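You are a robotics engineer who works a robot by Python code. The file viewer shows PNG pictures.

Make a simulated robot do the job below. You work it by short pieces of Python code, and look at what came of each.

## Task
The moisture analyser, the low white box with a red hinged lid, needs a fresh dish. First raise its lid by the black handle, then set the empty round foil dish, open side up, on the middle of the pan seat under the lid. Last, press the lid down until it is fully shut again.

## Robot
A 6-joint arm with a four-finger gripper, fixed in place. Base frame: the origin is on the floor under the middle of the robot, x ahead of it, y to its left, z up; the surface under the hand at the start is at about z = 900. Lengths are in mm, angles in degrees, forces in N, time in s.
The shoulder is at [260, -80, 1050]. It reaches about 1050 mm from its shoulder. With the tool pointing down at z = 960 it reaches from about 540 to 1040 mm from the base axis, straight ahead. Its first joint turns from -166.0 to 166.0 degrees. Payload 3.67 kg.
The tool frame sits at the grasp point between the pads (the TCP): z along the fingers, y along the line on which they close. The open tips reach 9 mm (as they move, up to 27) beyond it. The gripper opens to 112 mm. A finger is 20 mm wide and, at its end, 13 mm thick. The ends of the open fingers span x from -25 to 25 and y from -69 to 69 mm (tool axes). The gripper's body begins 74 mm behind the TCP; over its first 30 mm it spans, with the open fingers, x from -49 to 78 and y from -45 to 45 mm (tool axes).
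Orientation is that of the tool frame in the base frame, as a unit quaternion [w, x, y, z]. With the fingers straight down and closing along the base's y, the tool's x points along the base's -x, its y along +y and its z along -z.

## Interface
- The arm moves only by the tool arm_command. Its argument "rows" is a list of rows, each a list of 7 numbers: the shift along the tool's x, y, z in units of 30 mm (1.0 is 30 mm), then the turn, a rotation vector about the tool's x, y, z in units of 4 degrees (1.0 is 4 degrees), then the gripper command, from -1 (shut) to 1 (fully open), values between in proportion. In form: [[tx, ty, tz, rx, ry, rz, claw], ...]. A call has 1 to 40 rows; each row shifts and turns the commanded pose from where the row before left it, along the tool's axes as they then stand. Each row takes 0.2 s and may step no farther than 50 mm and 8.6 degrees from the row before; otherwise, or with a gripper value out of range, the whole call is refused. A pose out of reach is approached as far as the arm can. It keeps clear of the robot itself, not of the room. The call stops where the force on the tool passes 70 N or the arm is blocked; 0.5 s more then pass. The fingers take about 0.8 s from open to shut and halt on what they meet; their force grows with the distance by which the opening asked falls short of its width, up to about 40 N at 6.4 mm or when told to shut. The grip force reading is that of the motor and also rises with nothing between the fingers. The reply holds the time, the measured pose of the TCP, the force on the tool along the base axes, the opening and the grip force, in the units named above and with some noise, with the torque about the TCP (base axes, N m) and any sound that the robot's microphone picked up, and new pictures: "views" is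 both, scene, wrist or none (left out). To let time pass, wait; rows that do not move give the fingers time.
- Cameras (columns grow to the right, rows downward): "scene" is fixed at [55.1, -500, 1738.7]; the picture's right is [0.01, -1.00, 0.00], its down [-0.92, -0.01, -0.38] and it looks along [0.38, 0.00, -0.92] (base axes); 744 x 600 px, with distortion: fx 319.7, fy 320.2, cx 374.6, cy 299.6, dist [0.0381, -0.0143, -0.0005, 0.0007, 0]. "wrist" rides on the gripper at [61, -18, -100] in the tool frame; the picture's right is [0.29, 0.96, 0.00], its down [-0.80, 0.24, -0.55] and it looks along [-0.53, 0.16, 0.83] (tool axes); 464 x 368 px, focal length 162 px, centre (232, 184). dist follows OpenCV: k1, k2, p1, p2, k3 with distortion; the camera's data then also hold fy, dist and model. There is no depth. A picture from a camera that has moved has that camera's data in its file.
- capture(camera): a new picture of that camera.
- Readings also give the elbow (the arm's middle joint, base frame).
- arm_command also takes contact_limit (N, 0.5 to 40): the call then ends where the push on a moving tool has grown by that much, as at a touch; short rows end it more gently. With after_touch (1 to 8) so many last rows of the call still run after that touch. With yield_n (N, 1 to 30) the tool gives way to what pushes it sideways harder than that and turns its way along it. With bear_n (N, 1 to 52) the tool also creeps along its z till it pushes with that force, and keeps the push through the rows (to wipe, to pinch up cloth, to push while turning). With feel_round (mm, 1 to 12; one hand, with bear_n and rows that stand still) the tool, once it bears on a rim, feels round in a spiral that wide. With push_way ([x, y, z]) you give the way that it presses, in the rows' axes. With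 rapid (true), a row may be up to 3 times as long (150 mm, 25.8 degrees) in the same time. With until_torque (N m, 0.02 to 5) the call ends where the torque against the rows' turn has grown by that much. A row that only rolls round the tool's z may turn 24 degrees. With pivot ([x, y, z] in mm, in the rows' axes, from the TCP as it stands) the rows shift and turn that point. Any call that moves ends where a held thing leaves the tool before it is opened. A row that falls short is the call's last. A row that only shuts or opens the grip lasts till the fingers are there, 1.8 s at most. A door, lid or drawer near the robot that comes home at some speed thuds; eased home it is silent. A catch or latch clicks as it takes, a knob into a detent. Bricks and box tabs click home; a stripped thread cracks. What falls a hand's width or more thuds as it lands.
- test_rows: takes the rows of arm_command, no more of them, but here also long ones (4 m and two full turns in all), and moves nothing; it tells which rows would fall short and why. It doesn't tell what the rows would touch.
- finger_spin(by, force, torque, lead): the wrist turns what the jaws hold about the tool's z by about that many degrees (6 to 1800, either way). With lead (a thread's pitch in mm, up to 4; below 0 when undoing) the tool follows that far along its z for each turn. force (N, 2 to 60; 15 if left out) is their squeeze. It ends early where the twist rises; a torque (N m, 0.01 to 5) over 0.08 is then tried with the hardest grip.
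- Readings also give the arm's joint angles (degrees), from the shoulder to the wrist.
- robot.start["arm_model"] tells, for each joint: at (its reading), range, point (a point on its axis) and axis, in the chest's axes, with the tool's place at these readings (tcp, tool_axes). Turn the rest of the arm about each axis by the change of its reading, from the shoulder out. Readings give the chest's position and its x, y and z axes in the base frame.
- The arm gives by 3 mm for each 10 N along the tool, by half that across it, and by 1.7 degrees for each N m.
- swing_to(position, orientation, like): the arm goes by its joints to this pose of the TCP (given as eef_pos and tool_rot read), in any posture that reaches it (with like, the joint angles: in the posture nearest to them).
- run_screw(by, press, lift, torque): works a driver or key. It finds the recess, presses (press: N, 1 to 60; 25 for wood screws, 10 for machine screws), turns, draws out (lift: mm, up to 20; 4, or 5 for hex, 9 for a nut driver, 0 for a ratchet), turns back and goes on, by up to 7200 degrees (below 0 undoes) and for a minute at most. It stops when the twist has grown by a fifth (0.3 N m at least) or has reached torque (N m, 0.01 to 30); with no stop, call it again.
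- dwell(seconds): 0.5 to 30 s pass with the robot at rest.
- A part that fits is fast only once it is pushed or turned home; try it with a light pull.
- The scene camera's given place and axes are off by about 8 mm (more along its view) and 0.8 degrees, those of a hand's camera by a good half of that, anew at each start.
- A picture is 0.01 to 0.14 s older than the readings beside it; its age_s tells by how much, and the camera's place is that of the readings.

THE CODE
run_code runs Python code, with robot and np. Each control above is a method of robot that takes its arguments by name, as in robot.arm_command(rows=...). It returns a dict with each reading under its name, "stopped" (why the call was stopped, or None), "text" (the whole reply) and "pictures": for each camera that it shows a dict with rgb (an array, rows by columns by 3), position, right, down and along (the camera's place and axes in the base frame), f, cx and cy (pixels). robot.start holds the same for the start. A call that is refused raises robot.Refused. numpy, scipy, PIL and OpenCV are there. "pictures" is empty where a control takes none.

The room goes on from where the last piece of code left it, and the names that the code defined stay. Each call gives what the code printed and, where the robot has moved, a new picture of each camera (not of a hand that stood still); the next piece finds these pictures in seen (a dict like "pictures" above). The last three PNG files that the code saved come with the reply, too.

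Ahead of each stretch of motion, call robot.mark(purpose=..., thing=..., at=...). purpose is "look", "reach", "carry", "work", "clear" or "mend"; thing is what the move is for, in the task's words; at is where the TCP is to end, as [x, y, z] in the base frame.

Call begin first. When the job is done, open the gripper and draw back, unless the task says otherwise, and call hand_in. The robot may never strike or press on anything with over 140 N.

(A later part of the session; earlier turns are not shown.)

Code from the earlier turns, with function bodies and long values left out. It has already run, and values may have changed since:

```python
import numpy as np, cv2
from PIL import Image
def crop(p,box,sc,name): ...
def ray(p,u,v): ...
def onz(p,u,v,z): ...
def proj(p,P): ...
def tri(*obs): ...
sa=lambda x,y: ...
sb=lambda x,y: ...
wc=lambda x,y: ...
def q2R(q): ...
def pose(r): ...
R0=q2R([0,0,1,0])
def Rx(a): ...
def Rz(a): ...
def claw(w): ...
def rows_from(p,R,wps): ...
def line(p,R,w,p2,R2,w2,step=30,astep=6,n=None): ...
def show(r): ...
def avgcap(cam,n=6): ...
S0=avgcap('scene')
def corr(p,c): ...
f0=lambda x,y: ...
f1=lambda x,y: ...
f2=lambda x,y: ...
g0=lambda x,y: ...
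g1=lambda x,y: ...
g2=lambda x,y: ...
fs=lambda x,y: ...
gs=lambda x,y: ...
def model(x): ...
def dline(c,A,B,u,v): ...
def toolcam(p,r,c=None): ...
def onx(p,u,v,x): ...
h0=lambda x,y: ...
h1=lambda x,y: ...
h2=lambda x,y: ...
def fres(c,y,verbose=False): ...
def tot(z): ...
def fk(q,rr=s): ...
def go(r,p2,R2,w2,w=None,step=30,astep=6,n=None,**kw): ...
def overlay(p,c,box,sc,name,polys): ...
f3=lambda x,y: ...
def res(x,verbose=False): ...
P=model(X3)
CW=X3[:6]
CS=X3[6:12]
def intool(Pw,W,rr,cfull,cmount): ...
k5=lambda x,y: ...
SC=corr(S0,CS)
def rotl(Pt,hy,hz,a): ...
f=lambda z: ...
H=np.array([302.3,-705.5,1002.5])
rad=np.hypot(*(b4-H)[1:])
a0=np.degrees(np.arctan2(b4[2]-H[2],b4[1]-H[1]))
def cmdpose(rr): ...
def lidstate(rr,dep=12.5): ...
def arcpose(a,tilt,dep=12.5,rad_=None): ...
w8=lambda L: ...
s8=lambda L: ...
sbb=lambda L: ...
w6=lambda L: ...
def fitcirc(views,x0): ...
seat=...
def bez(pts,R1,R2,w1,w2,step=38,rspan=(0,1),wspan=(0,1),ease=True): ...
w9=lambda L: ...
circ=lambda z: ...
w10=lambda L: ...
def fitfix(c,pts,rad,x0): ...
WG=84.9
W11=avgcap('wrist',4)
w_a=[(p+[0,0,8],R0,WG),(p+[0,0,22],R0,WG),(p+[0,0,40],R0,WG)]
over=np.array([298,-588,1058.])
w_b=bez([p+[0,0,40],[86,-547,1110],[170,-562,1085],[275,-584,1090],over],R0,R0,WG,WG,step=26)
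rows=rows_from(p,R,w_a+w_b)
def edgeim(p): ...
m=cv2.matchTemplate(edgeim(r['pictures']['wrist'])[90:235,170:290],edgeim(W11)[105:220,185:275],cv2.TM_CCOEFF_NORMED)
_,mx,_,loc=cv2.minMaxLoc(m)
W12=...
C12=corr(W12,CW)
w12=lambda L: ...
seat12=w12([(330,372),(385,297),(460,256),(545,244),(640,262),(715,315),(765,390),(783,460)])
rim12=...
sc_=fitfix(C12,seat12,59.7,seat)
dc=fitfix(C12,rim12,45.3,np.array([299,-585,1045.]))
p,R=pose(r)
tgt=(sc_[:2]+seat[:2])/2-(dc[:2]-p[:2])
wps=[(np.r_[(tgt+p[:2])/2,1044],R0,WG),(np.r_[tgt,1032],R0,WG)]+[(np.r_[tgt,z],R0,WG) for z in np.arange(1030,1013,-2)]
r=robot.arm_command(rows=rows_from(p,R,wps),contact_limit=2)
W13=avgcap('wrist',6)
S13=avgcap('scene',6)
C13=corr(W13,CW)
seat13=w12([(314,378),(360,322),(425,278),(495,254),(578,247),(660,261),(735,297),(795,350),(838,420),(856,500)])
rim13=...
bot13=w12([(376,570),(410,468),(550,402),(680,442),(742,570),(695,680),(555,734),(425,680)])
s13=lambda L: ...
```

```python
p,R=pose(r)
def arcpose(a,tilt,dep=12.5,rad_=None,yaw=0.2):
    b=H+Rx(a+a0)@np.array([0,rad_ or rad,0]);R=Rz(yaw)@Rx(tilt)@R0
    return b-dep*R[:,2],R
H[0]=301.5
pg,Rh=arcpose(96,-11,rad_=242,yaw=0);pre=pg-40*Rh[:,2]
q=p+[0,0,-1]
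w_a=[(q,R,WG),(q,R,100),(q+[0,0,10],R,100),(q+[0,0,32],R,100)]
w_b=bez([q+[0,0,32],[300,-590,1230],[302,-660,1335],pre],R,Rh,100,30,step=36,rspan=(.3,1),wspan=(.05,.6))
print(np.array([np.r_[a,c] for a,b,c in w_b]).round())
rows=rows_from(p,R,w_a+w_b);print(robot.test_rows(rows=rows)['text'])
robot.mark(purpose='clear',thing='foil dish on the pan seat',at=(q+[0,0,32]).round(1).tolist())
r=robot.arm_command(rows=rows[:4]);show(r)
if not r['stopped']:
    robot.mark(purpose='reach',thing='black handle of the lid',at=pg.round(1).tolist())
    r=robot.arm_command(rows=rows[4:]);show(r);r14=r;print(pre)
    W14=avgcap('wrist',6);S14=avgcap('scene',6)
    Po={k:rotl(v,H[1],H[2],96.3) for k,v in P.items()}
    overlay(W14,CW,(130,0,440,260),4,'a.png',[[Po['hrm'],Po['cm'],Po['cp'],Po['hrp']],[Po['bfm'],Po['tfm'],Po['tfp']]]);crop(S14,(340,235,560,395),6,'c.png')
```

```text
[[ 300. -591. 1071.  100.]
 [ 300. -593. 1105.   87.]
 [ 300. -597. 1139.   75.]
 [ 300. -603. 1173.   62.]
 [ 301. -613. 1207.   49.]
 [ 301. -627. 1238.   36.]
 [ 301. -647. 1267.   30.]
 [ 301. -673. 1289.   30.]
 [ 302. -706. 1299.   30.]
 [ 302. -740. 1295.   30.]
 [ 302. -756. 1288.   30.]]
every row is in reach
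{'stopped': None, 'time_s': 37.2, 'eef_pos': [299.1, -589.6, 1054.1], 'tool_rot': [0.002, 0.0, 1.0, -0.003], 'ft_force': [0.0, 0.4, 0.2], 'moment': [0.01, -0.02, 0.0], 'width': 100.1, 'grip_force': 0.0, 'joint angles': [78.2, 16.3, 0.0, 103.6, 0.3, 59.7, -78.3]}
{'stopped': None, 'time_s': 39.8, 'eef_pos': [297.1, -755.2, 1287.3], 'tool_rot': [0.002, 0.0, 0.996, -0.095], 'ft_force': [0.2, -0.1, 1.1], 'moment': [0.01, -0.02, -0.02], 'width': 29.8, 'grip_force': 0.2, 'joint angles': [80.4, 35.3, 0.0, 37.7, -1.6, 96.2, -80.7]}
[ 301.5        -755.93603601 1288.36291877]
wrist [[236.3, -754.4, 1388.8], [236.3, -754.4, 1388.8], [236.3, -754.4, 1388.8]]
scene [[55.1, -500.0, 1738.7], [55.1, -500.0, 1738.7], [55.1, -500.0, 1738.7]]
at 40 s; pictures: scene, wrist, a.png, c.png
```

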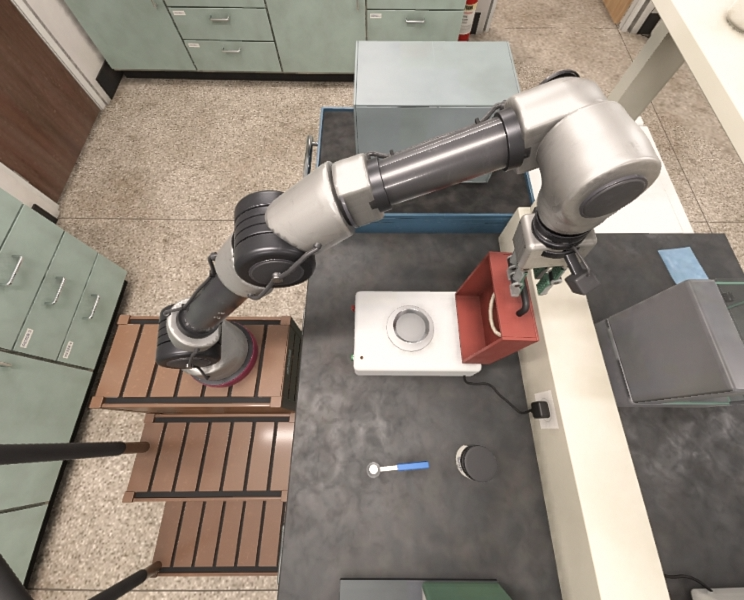

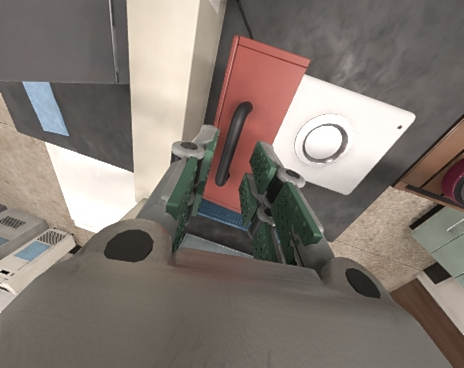

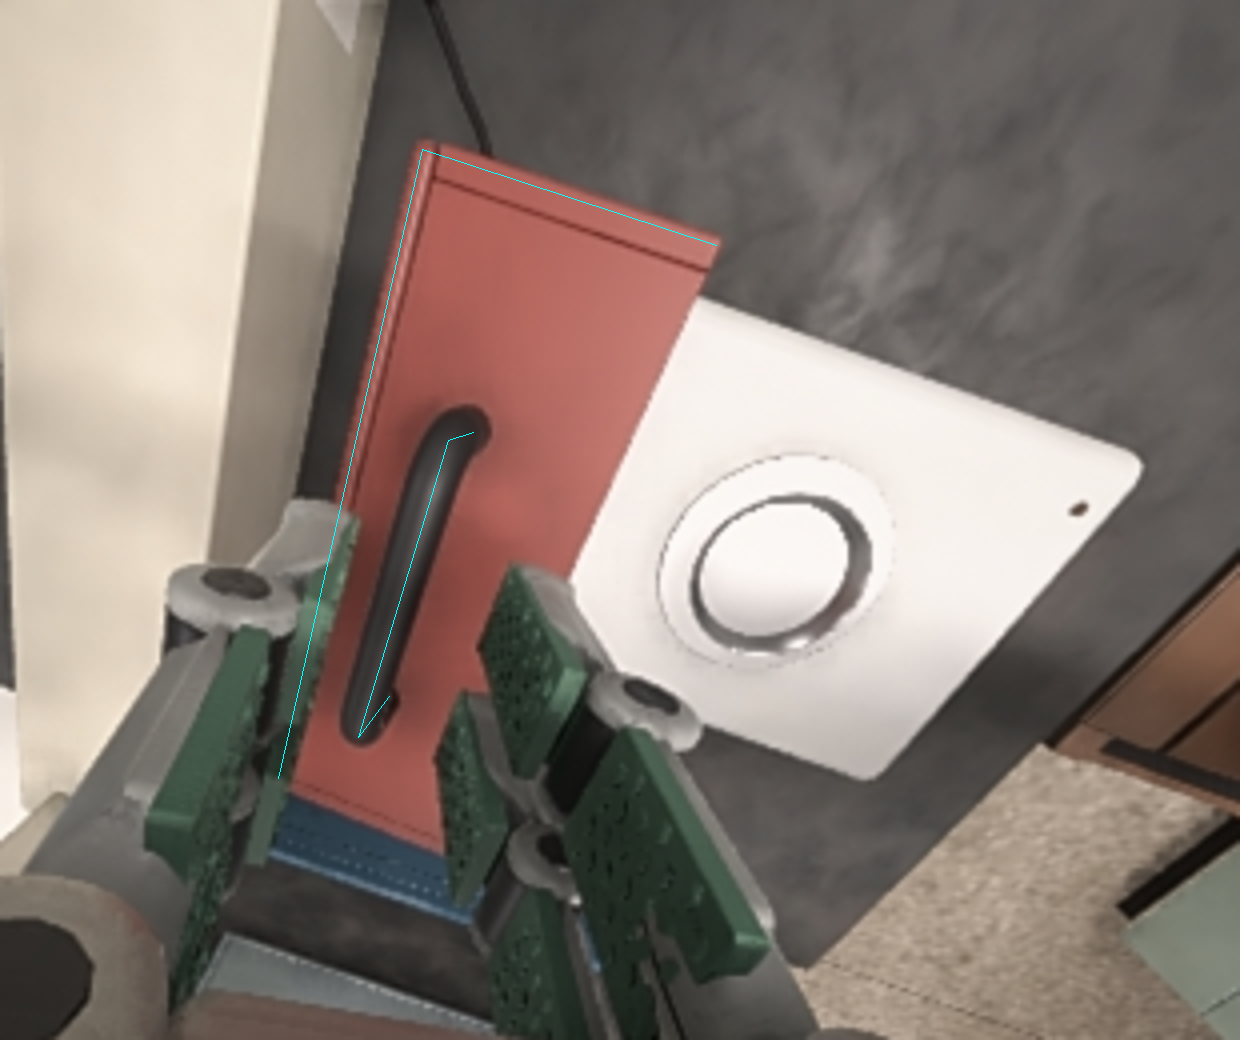

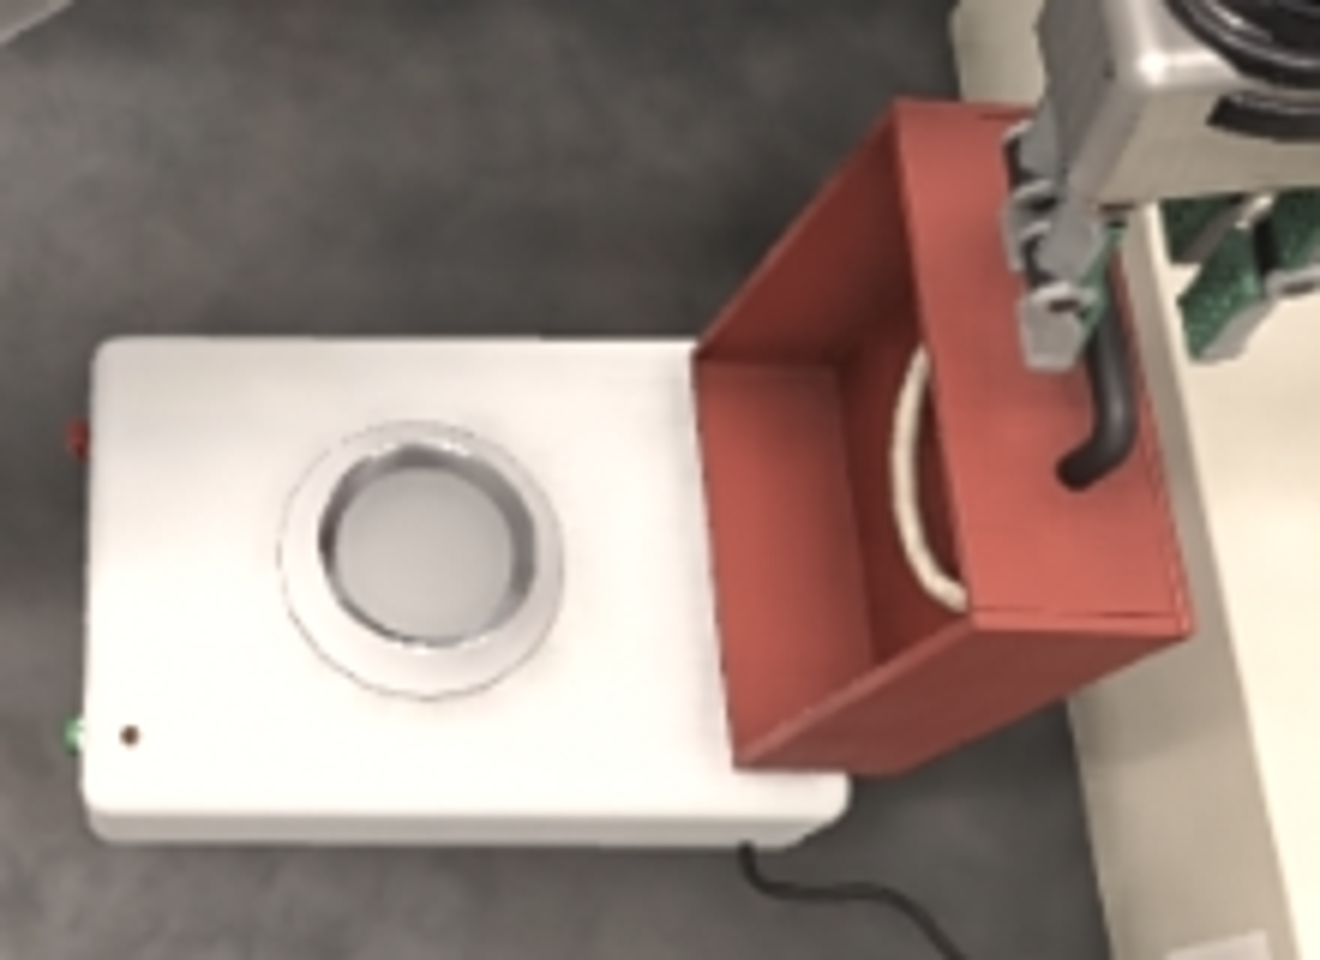

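```python
H[0]=300.5
pg,Rh=arcpose(96.1,-11,rad_=242,yaw=0)
r=go(r,pg,Rh,22,w=28,n=4)
if not r['stopped'] and np.linalg.norm(r['ft_force'])<4:
    r=robot.arm_command(rows=[[0,0,0,0,0,0,-1],[0,0,0,0,0,0,-1]]);print(r['text']);lidstate(r);r15=r
```

```text
{'stopped': None, 'time_s': 41.4, 'eef_pos': [303.2, -765.0, 1250.9], 'tool_rot': [0.001, 0.0, 0.995, -0.097], 'ft_force': [0.3, -0.3, -0.2], 'moment': [0.03, 0.01, 0.01], 'width': 22.0, 'grip_force': 0.0, 'joint angles': [80.1, 34.1, 0.0, 45.8, -1.8, 88.9, -80.2]}
time_s: 42.4
eef_pos: [302.3, -764.8, 1251.3]
tool_rot: [0.0, 0.002, 0.996, -0.094]
ft_force: [-0.5, 8.6, -0.2]
mean force: [0.02, 4.85, -0.08]
moment: [0.12, -0.03, -0.11]
width: 11.6
grip_force: 39.5
joint angles: [80.2, 34.2, 0.0, 45.9, -1.8, 89.2, -80.1]
elbow: [304.3, -347.2, 1379.2]
joints allow a turn about the tool's z of: [250.0, -90.0]
chest position: [261.7, -0.8, 1048.4]
chest axes: [[1.0, 0.0001, -0.0011], [-0.0001, 1.0, 0.0015], [0.0011, -0.0015, 1.0]]
angle 96.1 rad 244.4 Frad -1.3 Ftan -4.7 [-10.8   0.   -0.2]
at 42 s; pictures: scene, wrist
```

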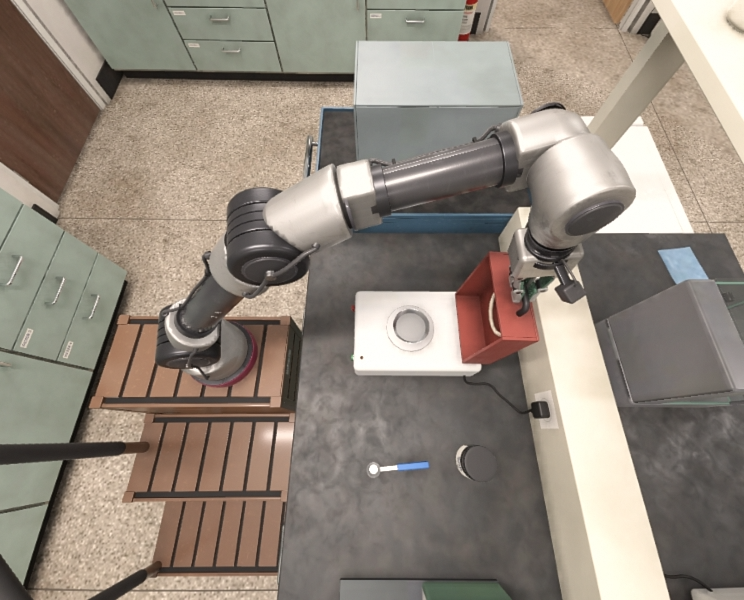

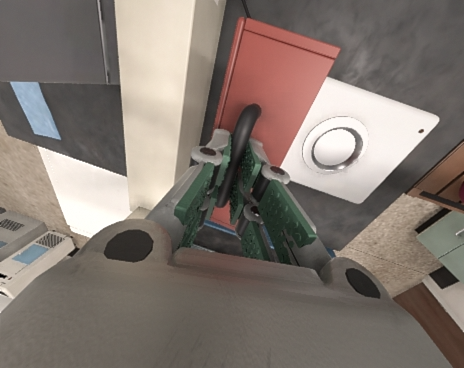

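```python
H[0]=302.3;DEP=14.2
p,R=pose(r);p=p+[0.3,-0.8,0]
angs=[94,90]+list(np.arange(85,14,-5))+[11,8,6]
AP=lambda a:arcpose(a,np.interp(a,[5,45,96],[-23.5,-12,-11]),dep=DEP,rad_=np.interp(a,[0,20,63,96],[240.8,241,242.8,242.5]),yaw=np.interp(a,[0,96],[0.7,-0.1]))
robot.mark(purpose='work',thing='red hinged lid, pressed down till shut',at=AP(0)[0].round(1).tolist())
rows=rows_from(p,R,[(*AP(a),0) for a in angs]);print(robot.test_rows(rows=rows)['text'])
r=robot.arm_command(rows=rows);print(r['text']);lidstate(r,DEP);r16=r
S16=avgcap('scene',4);crop(S16,(330,255,510,395),6,'b.png')
```

```text
every row is in reach
time_s: 46.8
eef_pos: [302.8, -467.7, 1074.3]
tool_rot: [0.002, -0.008, 0.978, -0.211]
ft_force: [3.2, -6.4, -1.6]
moment: [-0.26, 0.18, -0.04]
width: 11.6
grip_force: 40.1
joint angles: [69.2, -12.3, 0.0, 139.7, -15.9, 30.4, -58.1]
elbow: [243.0, -32.3, 1474.2]
joints allow a turn about the tool's z of: [230.0, -110.0]
chest position: [261.7, -0.7, 1048.4]
chest axes: [[1.0, 0.0, -0.0012], [0.0, 1.0, 0.0013], [0.0012, -0.0013, 1.0]]
angle 5.8 rad 239.3 Frad -6.6 Ftan 0.0 [-24.3  -0.2   0.9]
scene [[55.1, -500.0, 1738.7], [55.1, -500.0, 1738.7], [55.1, -500.0, 1738.7]]
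at 47 s; pictures: scene, wrist, b.png
```

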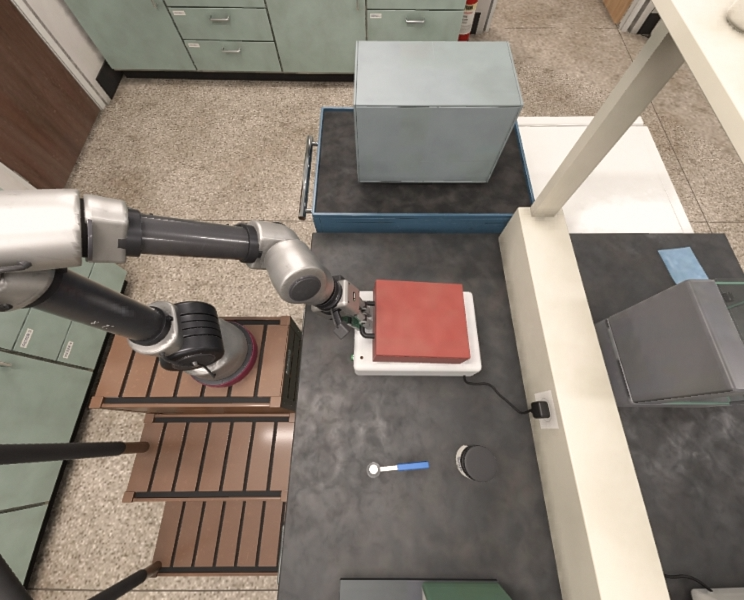

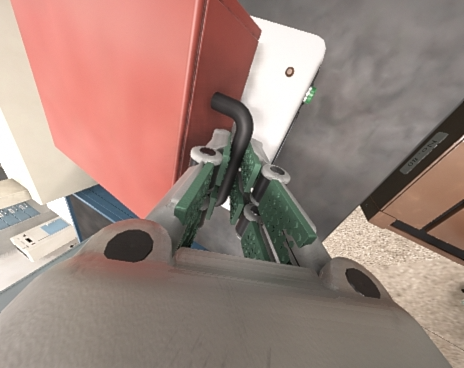

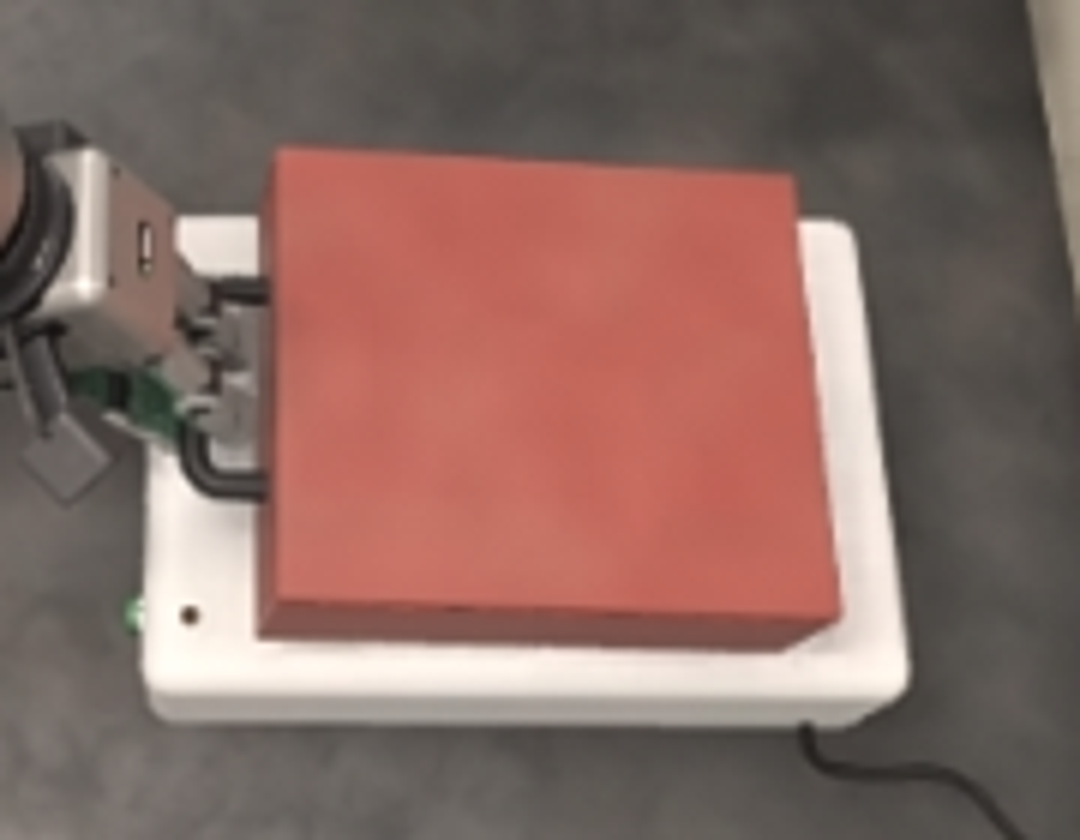

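```python
p,R=cmdpose(r)
angs=[5,4,3,2,1.2,0.5,0,-.5,-1,-1.5,-2,-2.5,-3]
rows=rows_from(p,R,[(*arcpose(a,-24.3,dep=DEP,rad_=239.2,yaw=0.8),0) for a in angs]);print(robot.test_rows(rows=rows)['text'])
r=robot.arm_command(rows=rows,contact_limit=18);print(r['text']);lidstate(r,DEP);r17=r
S17=avgcap('scene',6);W17=avgcap('wrist',4);crop(S17,(330,265,510,395),6,'b.png');crop(W17,(130,0,340,260),5,'a.png')
```

```text
every row is in reach
time_s: 49.8
eef_pos: [301.0, -463.4, 1048.3]
tool_rot: [0.002, -0.009, 0.978, -0.207]
ft_force: [4.0, 0.2, 2.3]
moment: [-0.03, -0.2, 0.15]
width: 11.6
grip_force: 39.4
joint angles: [69.2, -10.5, 0.0, 143.1, -17.9, 25.7, -55.7]
elbow: [245.2, -45.8, 1473.2]
joints allow a turn about the tool's z of: [230.0, -110.0]
chest position: [261.7, -0.3, 1048.4]
chest axes: [[1.0, 0.0, -0.0012], [0.0, 1.0, 0.0009], [0.0012, -0.0009, 1.0]]
stopped in row 12: the force on the tool changed by as much as was asked; the commanded pose now lies on the row's line, as far along as the tool got
angle -0.6 rad 238.6 Frad 0.5 Ftan 2.3 [-23.9  -0.2   1. ]
scene [[55.1, -500.0, 1738.7], [55.1, -500.0, 1738.7], [55.1, -500.0, 1738.7]]
wrist [[239.5, -440.2, 1145.6], [239.5, -440.2, 1145.6], [239.5, -440.2, 1145.6]]
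at 50 s; pictures: scene, wrist, b.png, a.png
```

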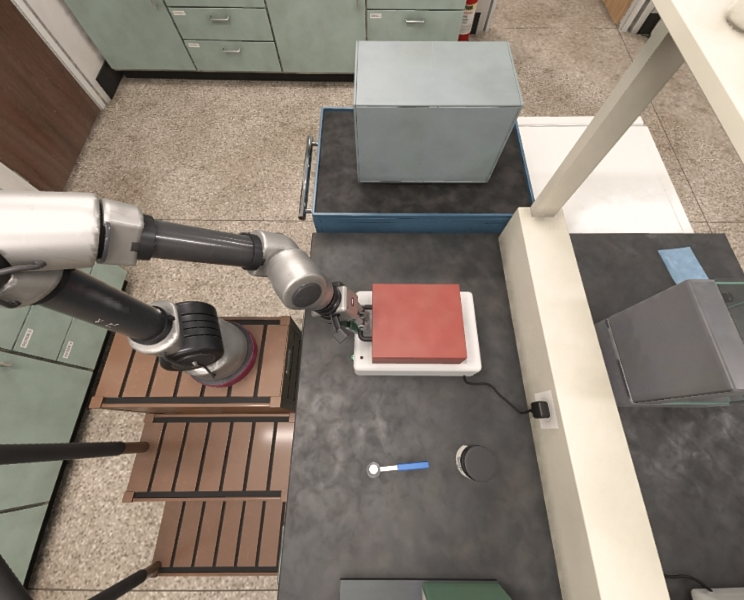

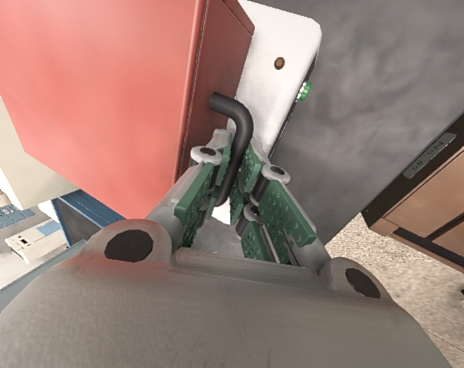

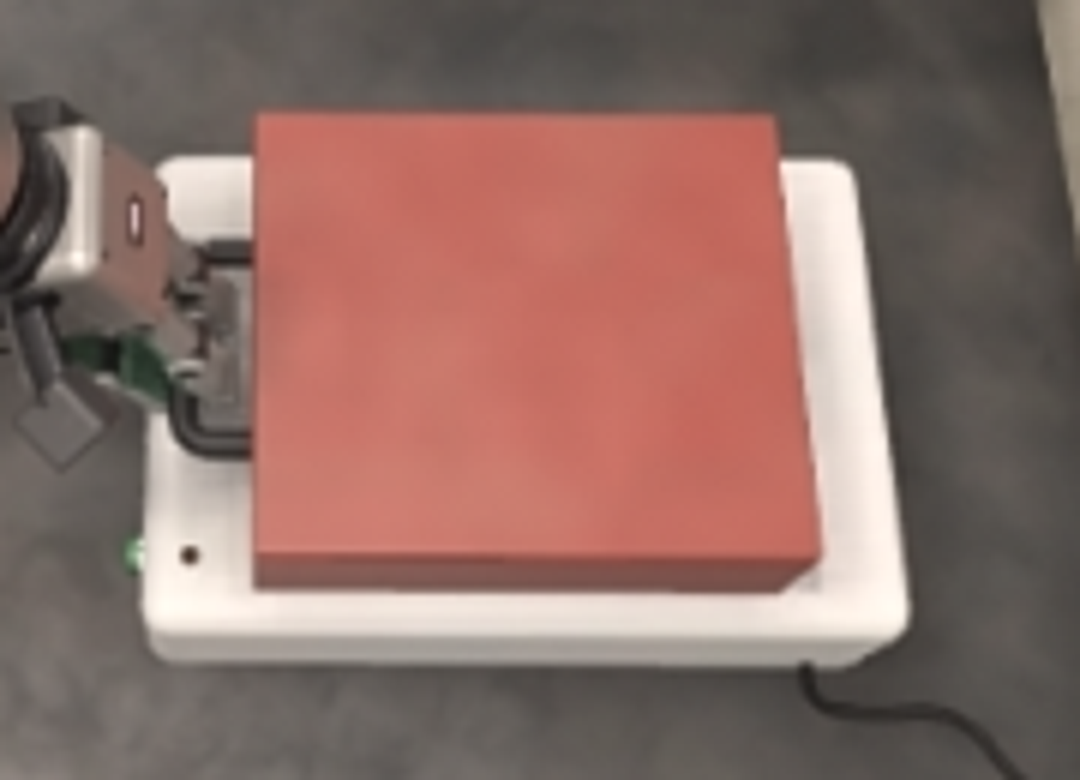

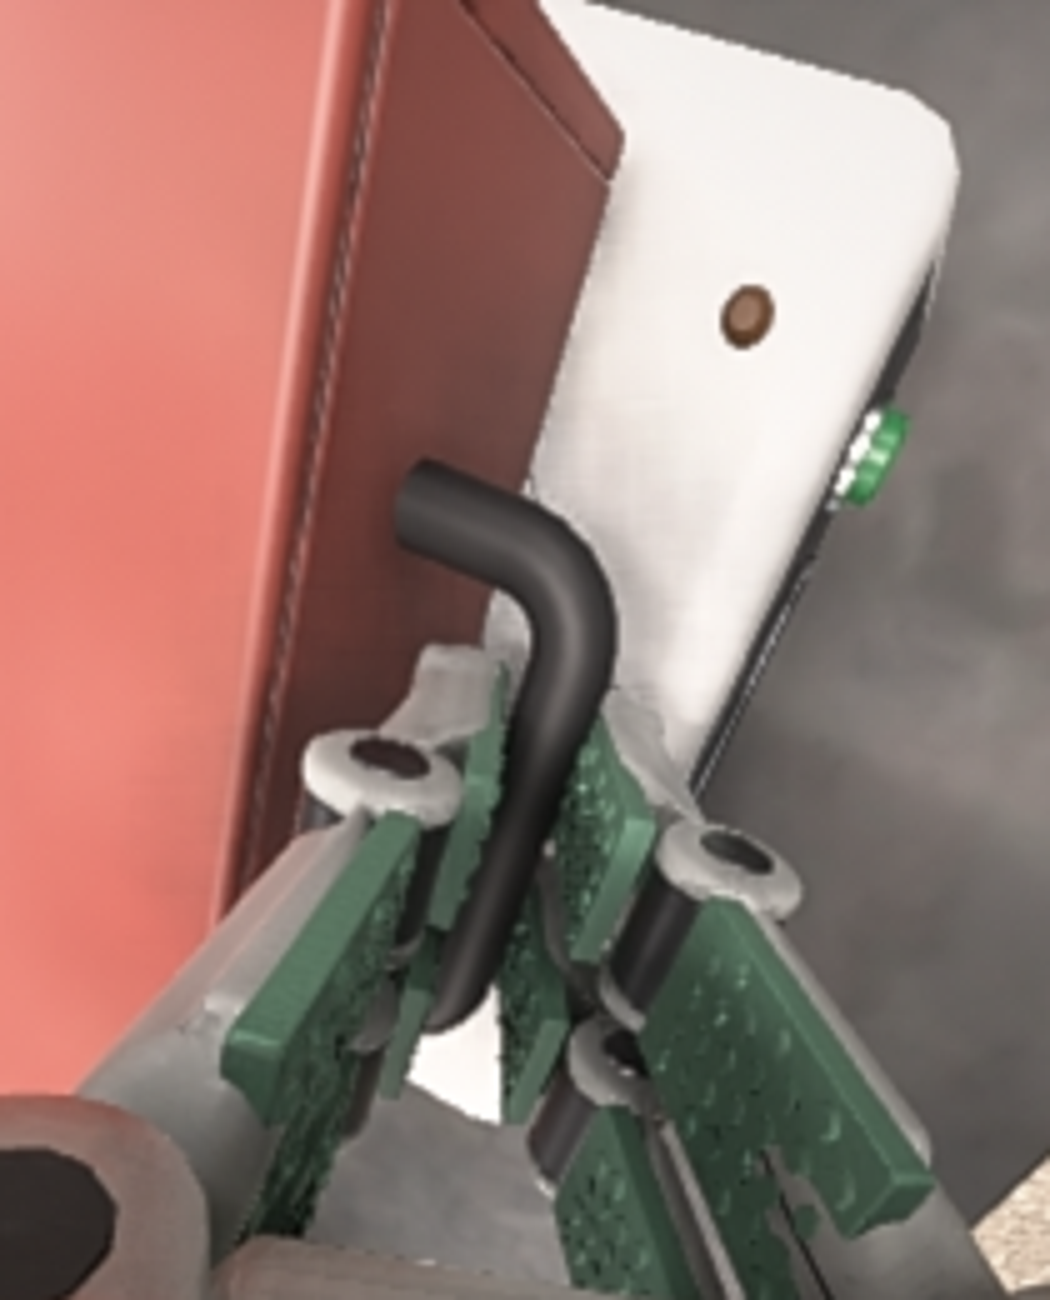

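```python
p,R=pose(r)
q=p+1.0*R[:,1];up=q-40*R[:,2];end=np.array([301,-425,1200.])
w_a=[(p+.5*R[:,1],R,19),(q,R,19),(q,R,19)]
w_b=[(q-14*R[:,2],R,19),(up,R,19)]+bez([up,q-85*R[:,2],end],R,Rx(-14)@R0,19,112,step=36,wspan=(.15,1))
rows=rows_from(p,R,w_a+w_b);print(robot.test_rows(rows=rows)['text'])
robot.mark(purpose='clear',thing='black handle of the lid',at=end.tolist())
r=robot.arm_command(rows=rows[:3]);show(r)
if r['width']>17 and np.linalg.norm(r['ft_force'])<3:
    r=robot.arm_command(rows=rows[3:]);print(r['text'])
    S18=avgcap('scene',6);W18=avgcap('wrist',4);crop(S18,(330,265,510,395),6,'b.png');crop(W18,(100,0,340,200),5,'a.png')
    d=np.abs(S18['rgb'].astype(float)-S0['rgb']).mean(2)
    Image.fromarray(np.clip(d*4,0,255).astype(np.uint8)).crop((320,255,560,500)).resize((960,980),Image.BICUBIC).save('c.png')
```

```text
every row is in reach
{'stopped': None, 'time_s': 51.4, 'eef_pos': [300.5, -461.4, 1047.6], 'tool_rot': [0.002, -0.009, 0.979, -0.206], 'ft_force': [0.7, 0.4, 0.5], 'moment': [-0.02, -0.01, 0.02], 'width': 19.0, 'grip_force': 0.0, 'joint angles': [69.2, -10.6, 0.0, 143.1, -17.9, 26.0, -55.7]}
time_s: 54.0
eef_pos: [298.9, -423.5, 1200.3]
tool_rot: [-0.001, 0.001, 0.993, -0.12]
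ft_force: [0.9, 0.2, 0.7]
moment: [0.05, 0.01, -0.01]
width: 111.6
grip_force: 0.1
joint angles: [68.8, -18.7, 0.0, 120.7, -5.5, 65.1, -67.0]
elbow: [227.5, 11.2, 1465.7]
joints allow a turn about the tool's z of: [240.0, -100.0]
chest position: [260.9, -0.9, 1048.4]
chest axes: [[1.0, 0.0, -0.001], [0.0, 1.0, 0.0007], [0.001, -0.0007, 1.0]]
scene [[55.1, -500.0, 1738.7], [55.1, -500.0, 1738.7], [55.1, -500.0, 1738.7]]
wrist [[237.5, -417.3, 1301.9], [237.5, -417.3, 1301.9], [237.5, -417.3, 1301.9]]
at 54 s; pictures: scene, wrist, b.png, a.png, c.png
```

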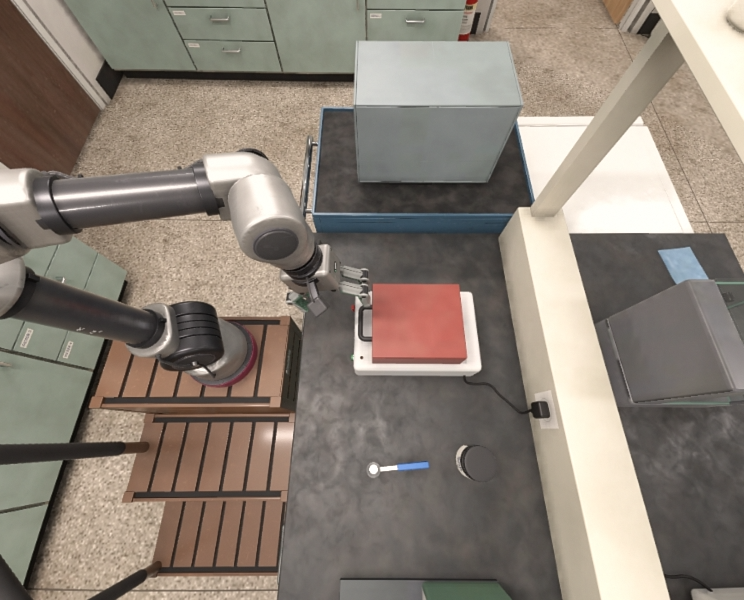

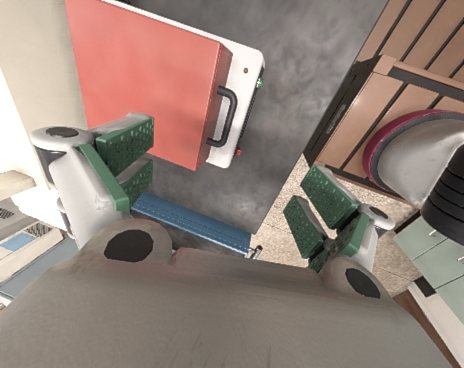

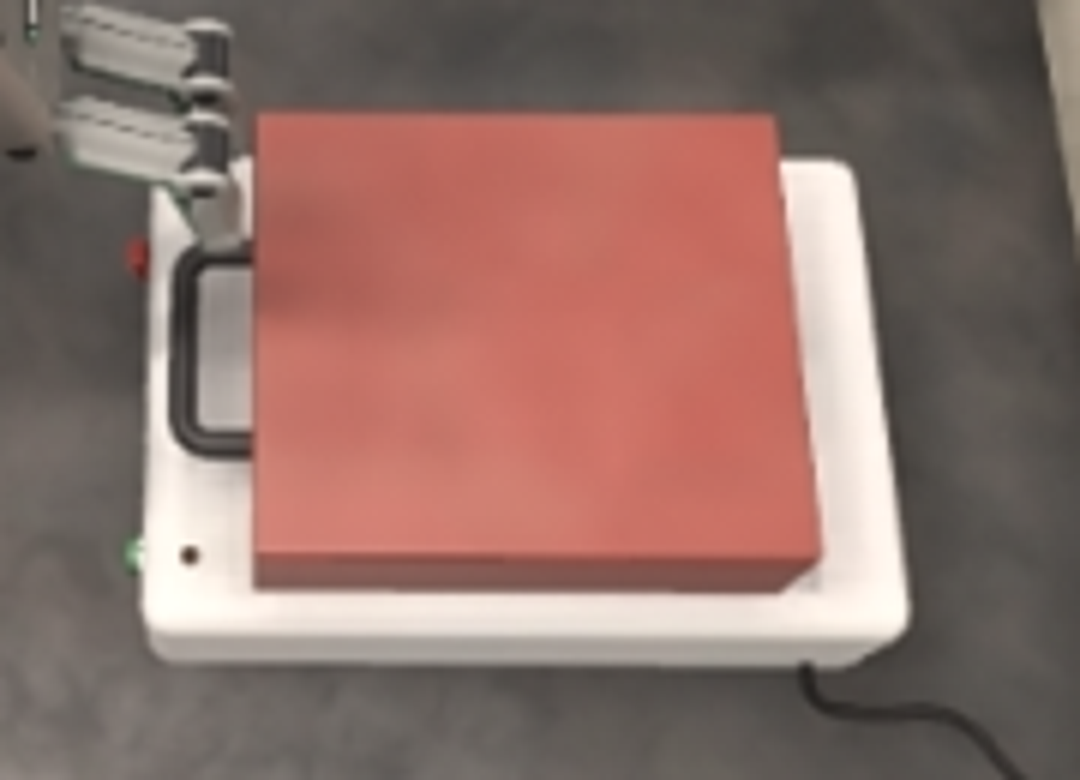

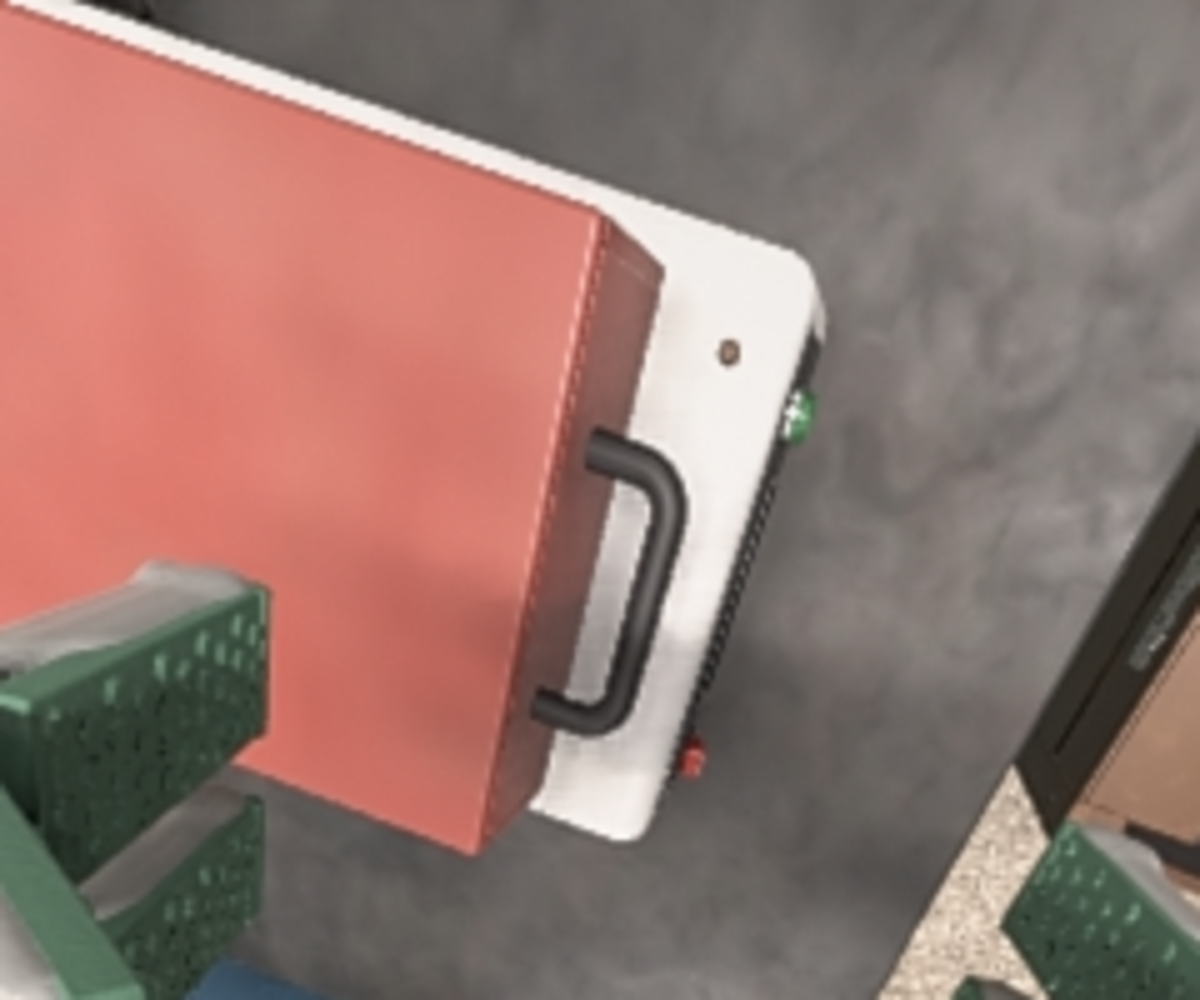

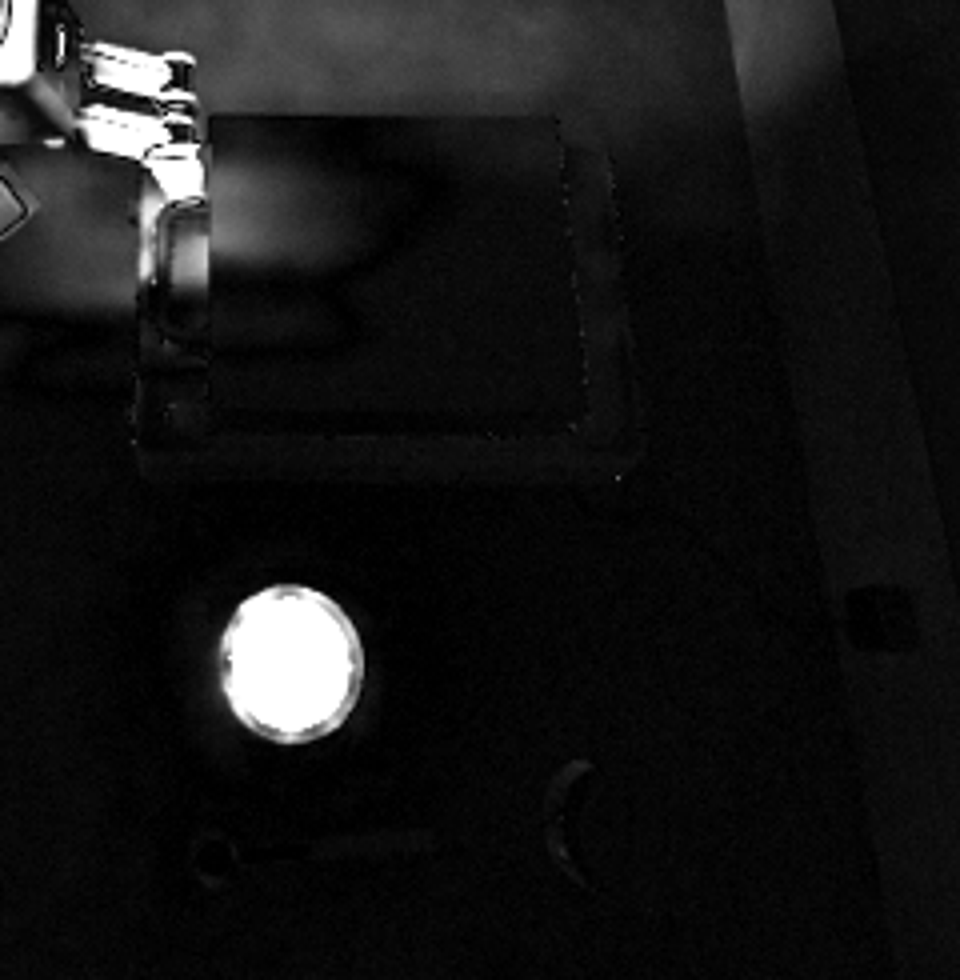

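Request:
hand_in()

```text
Handed in.
```

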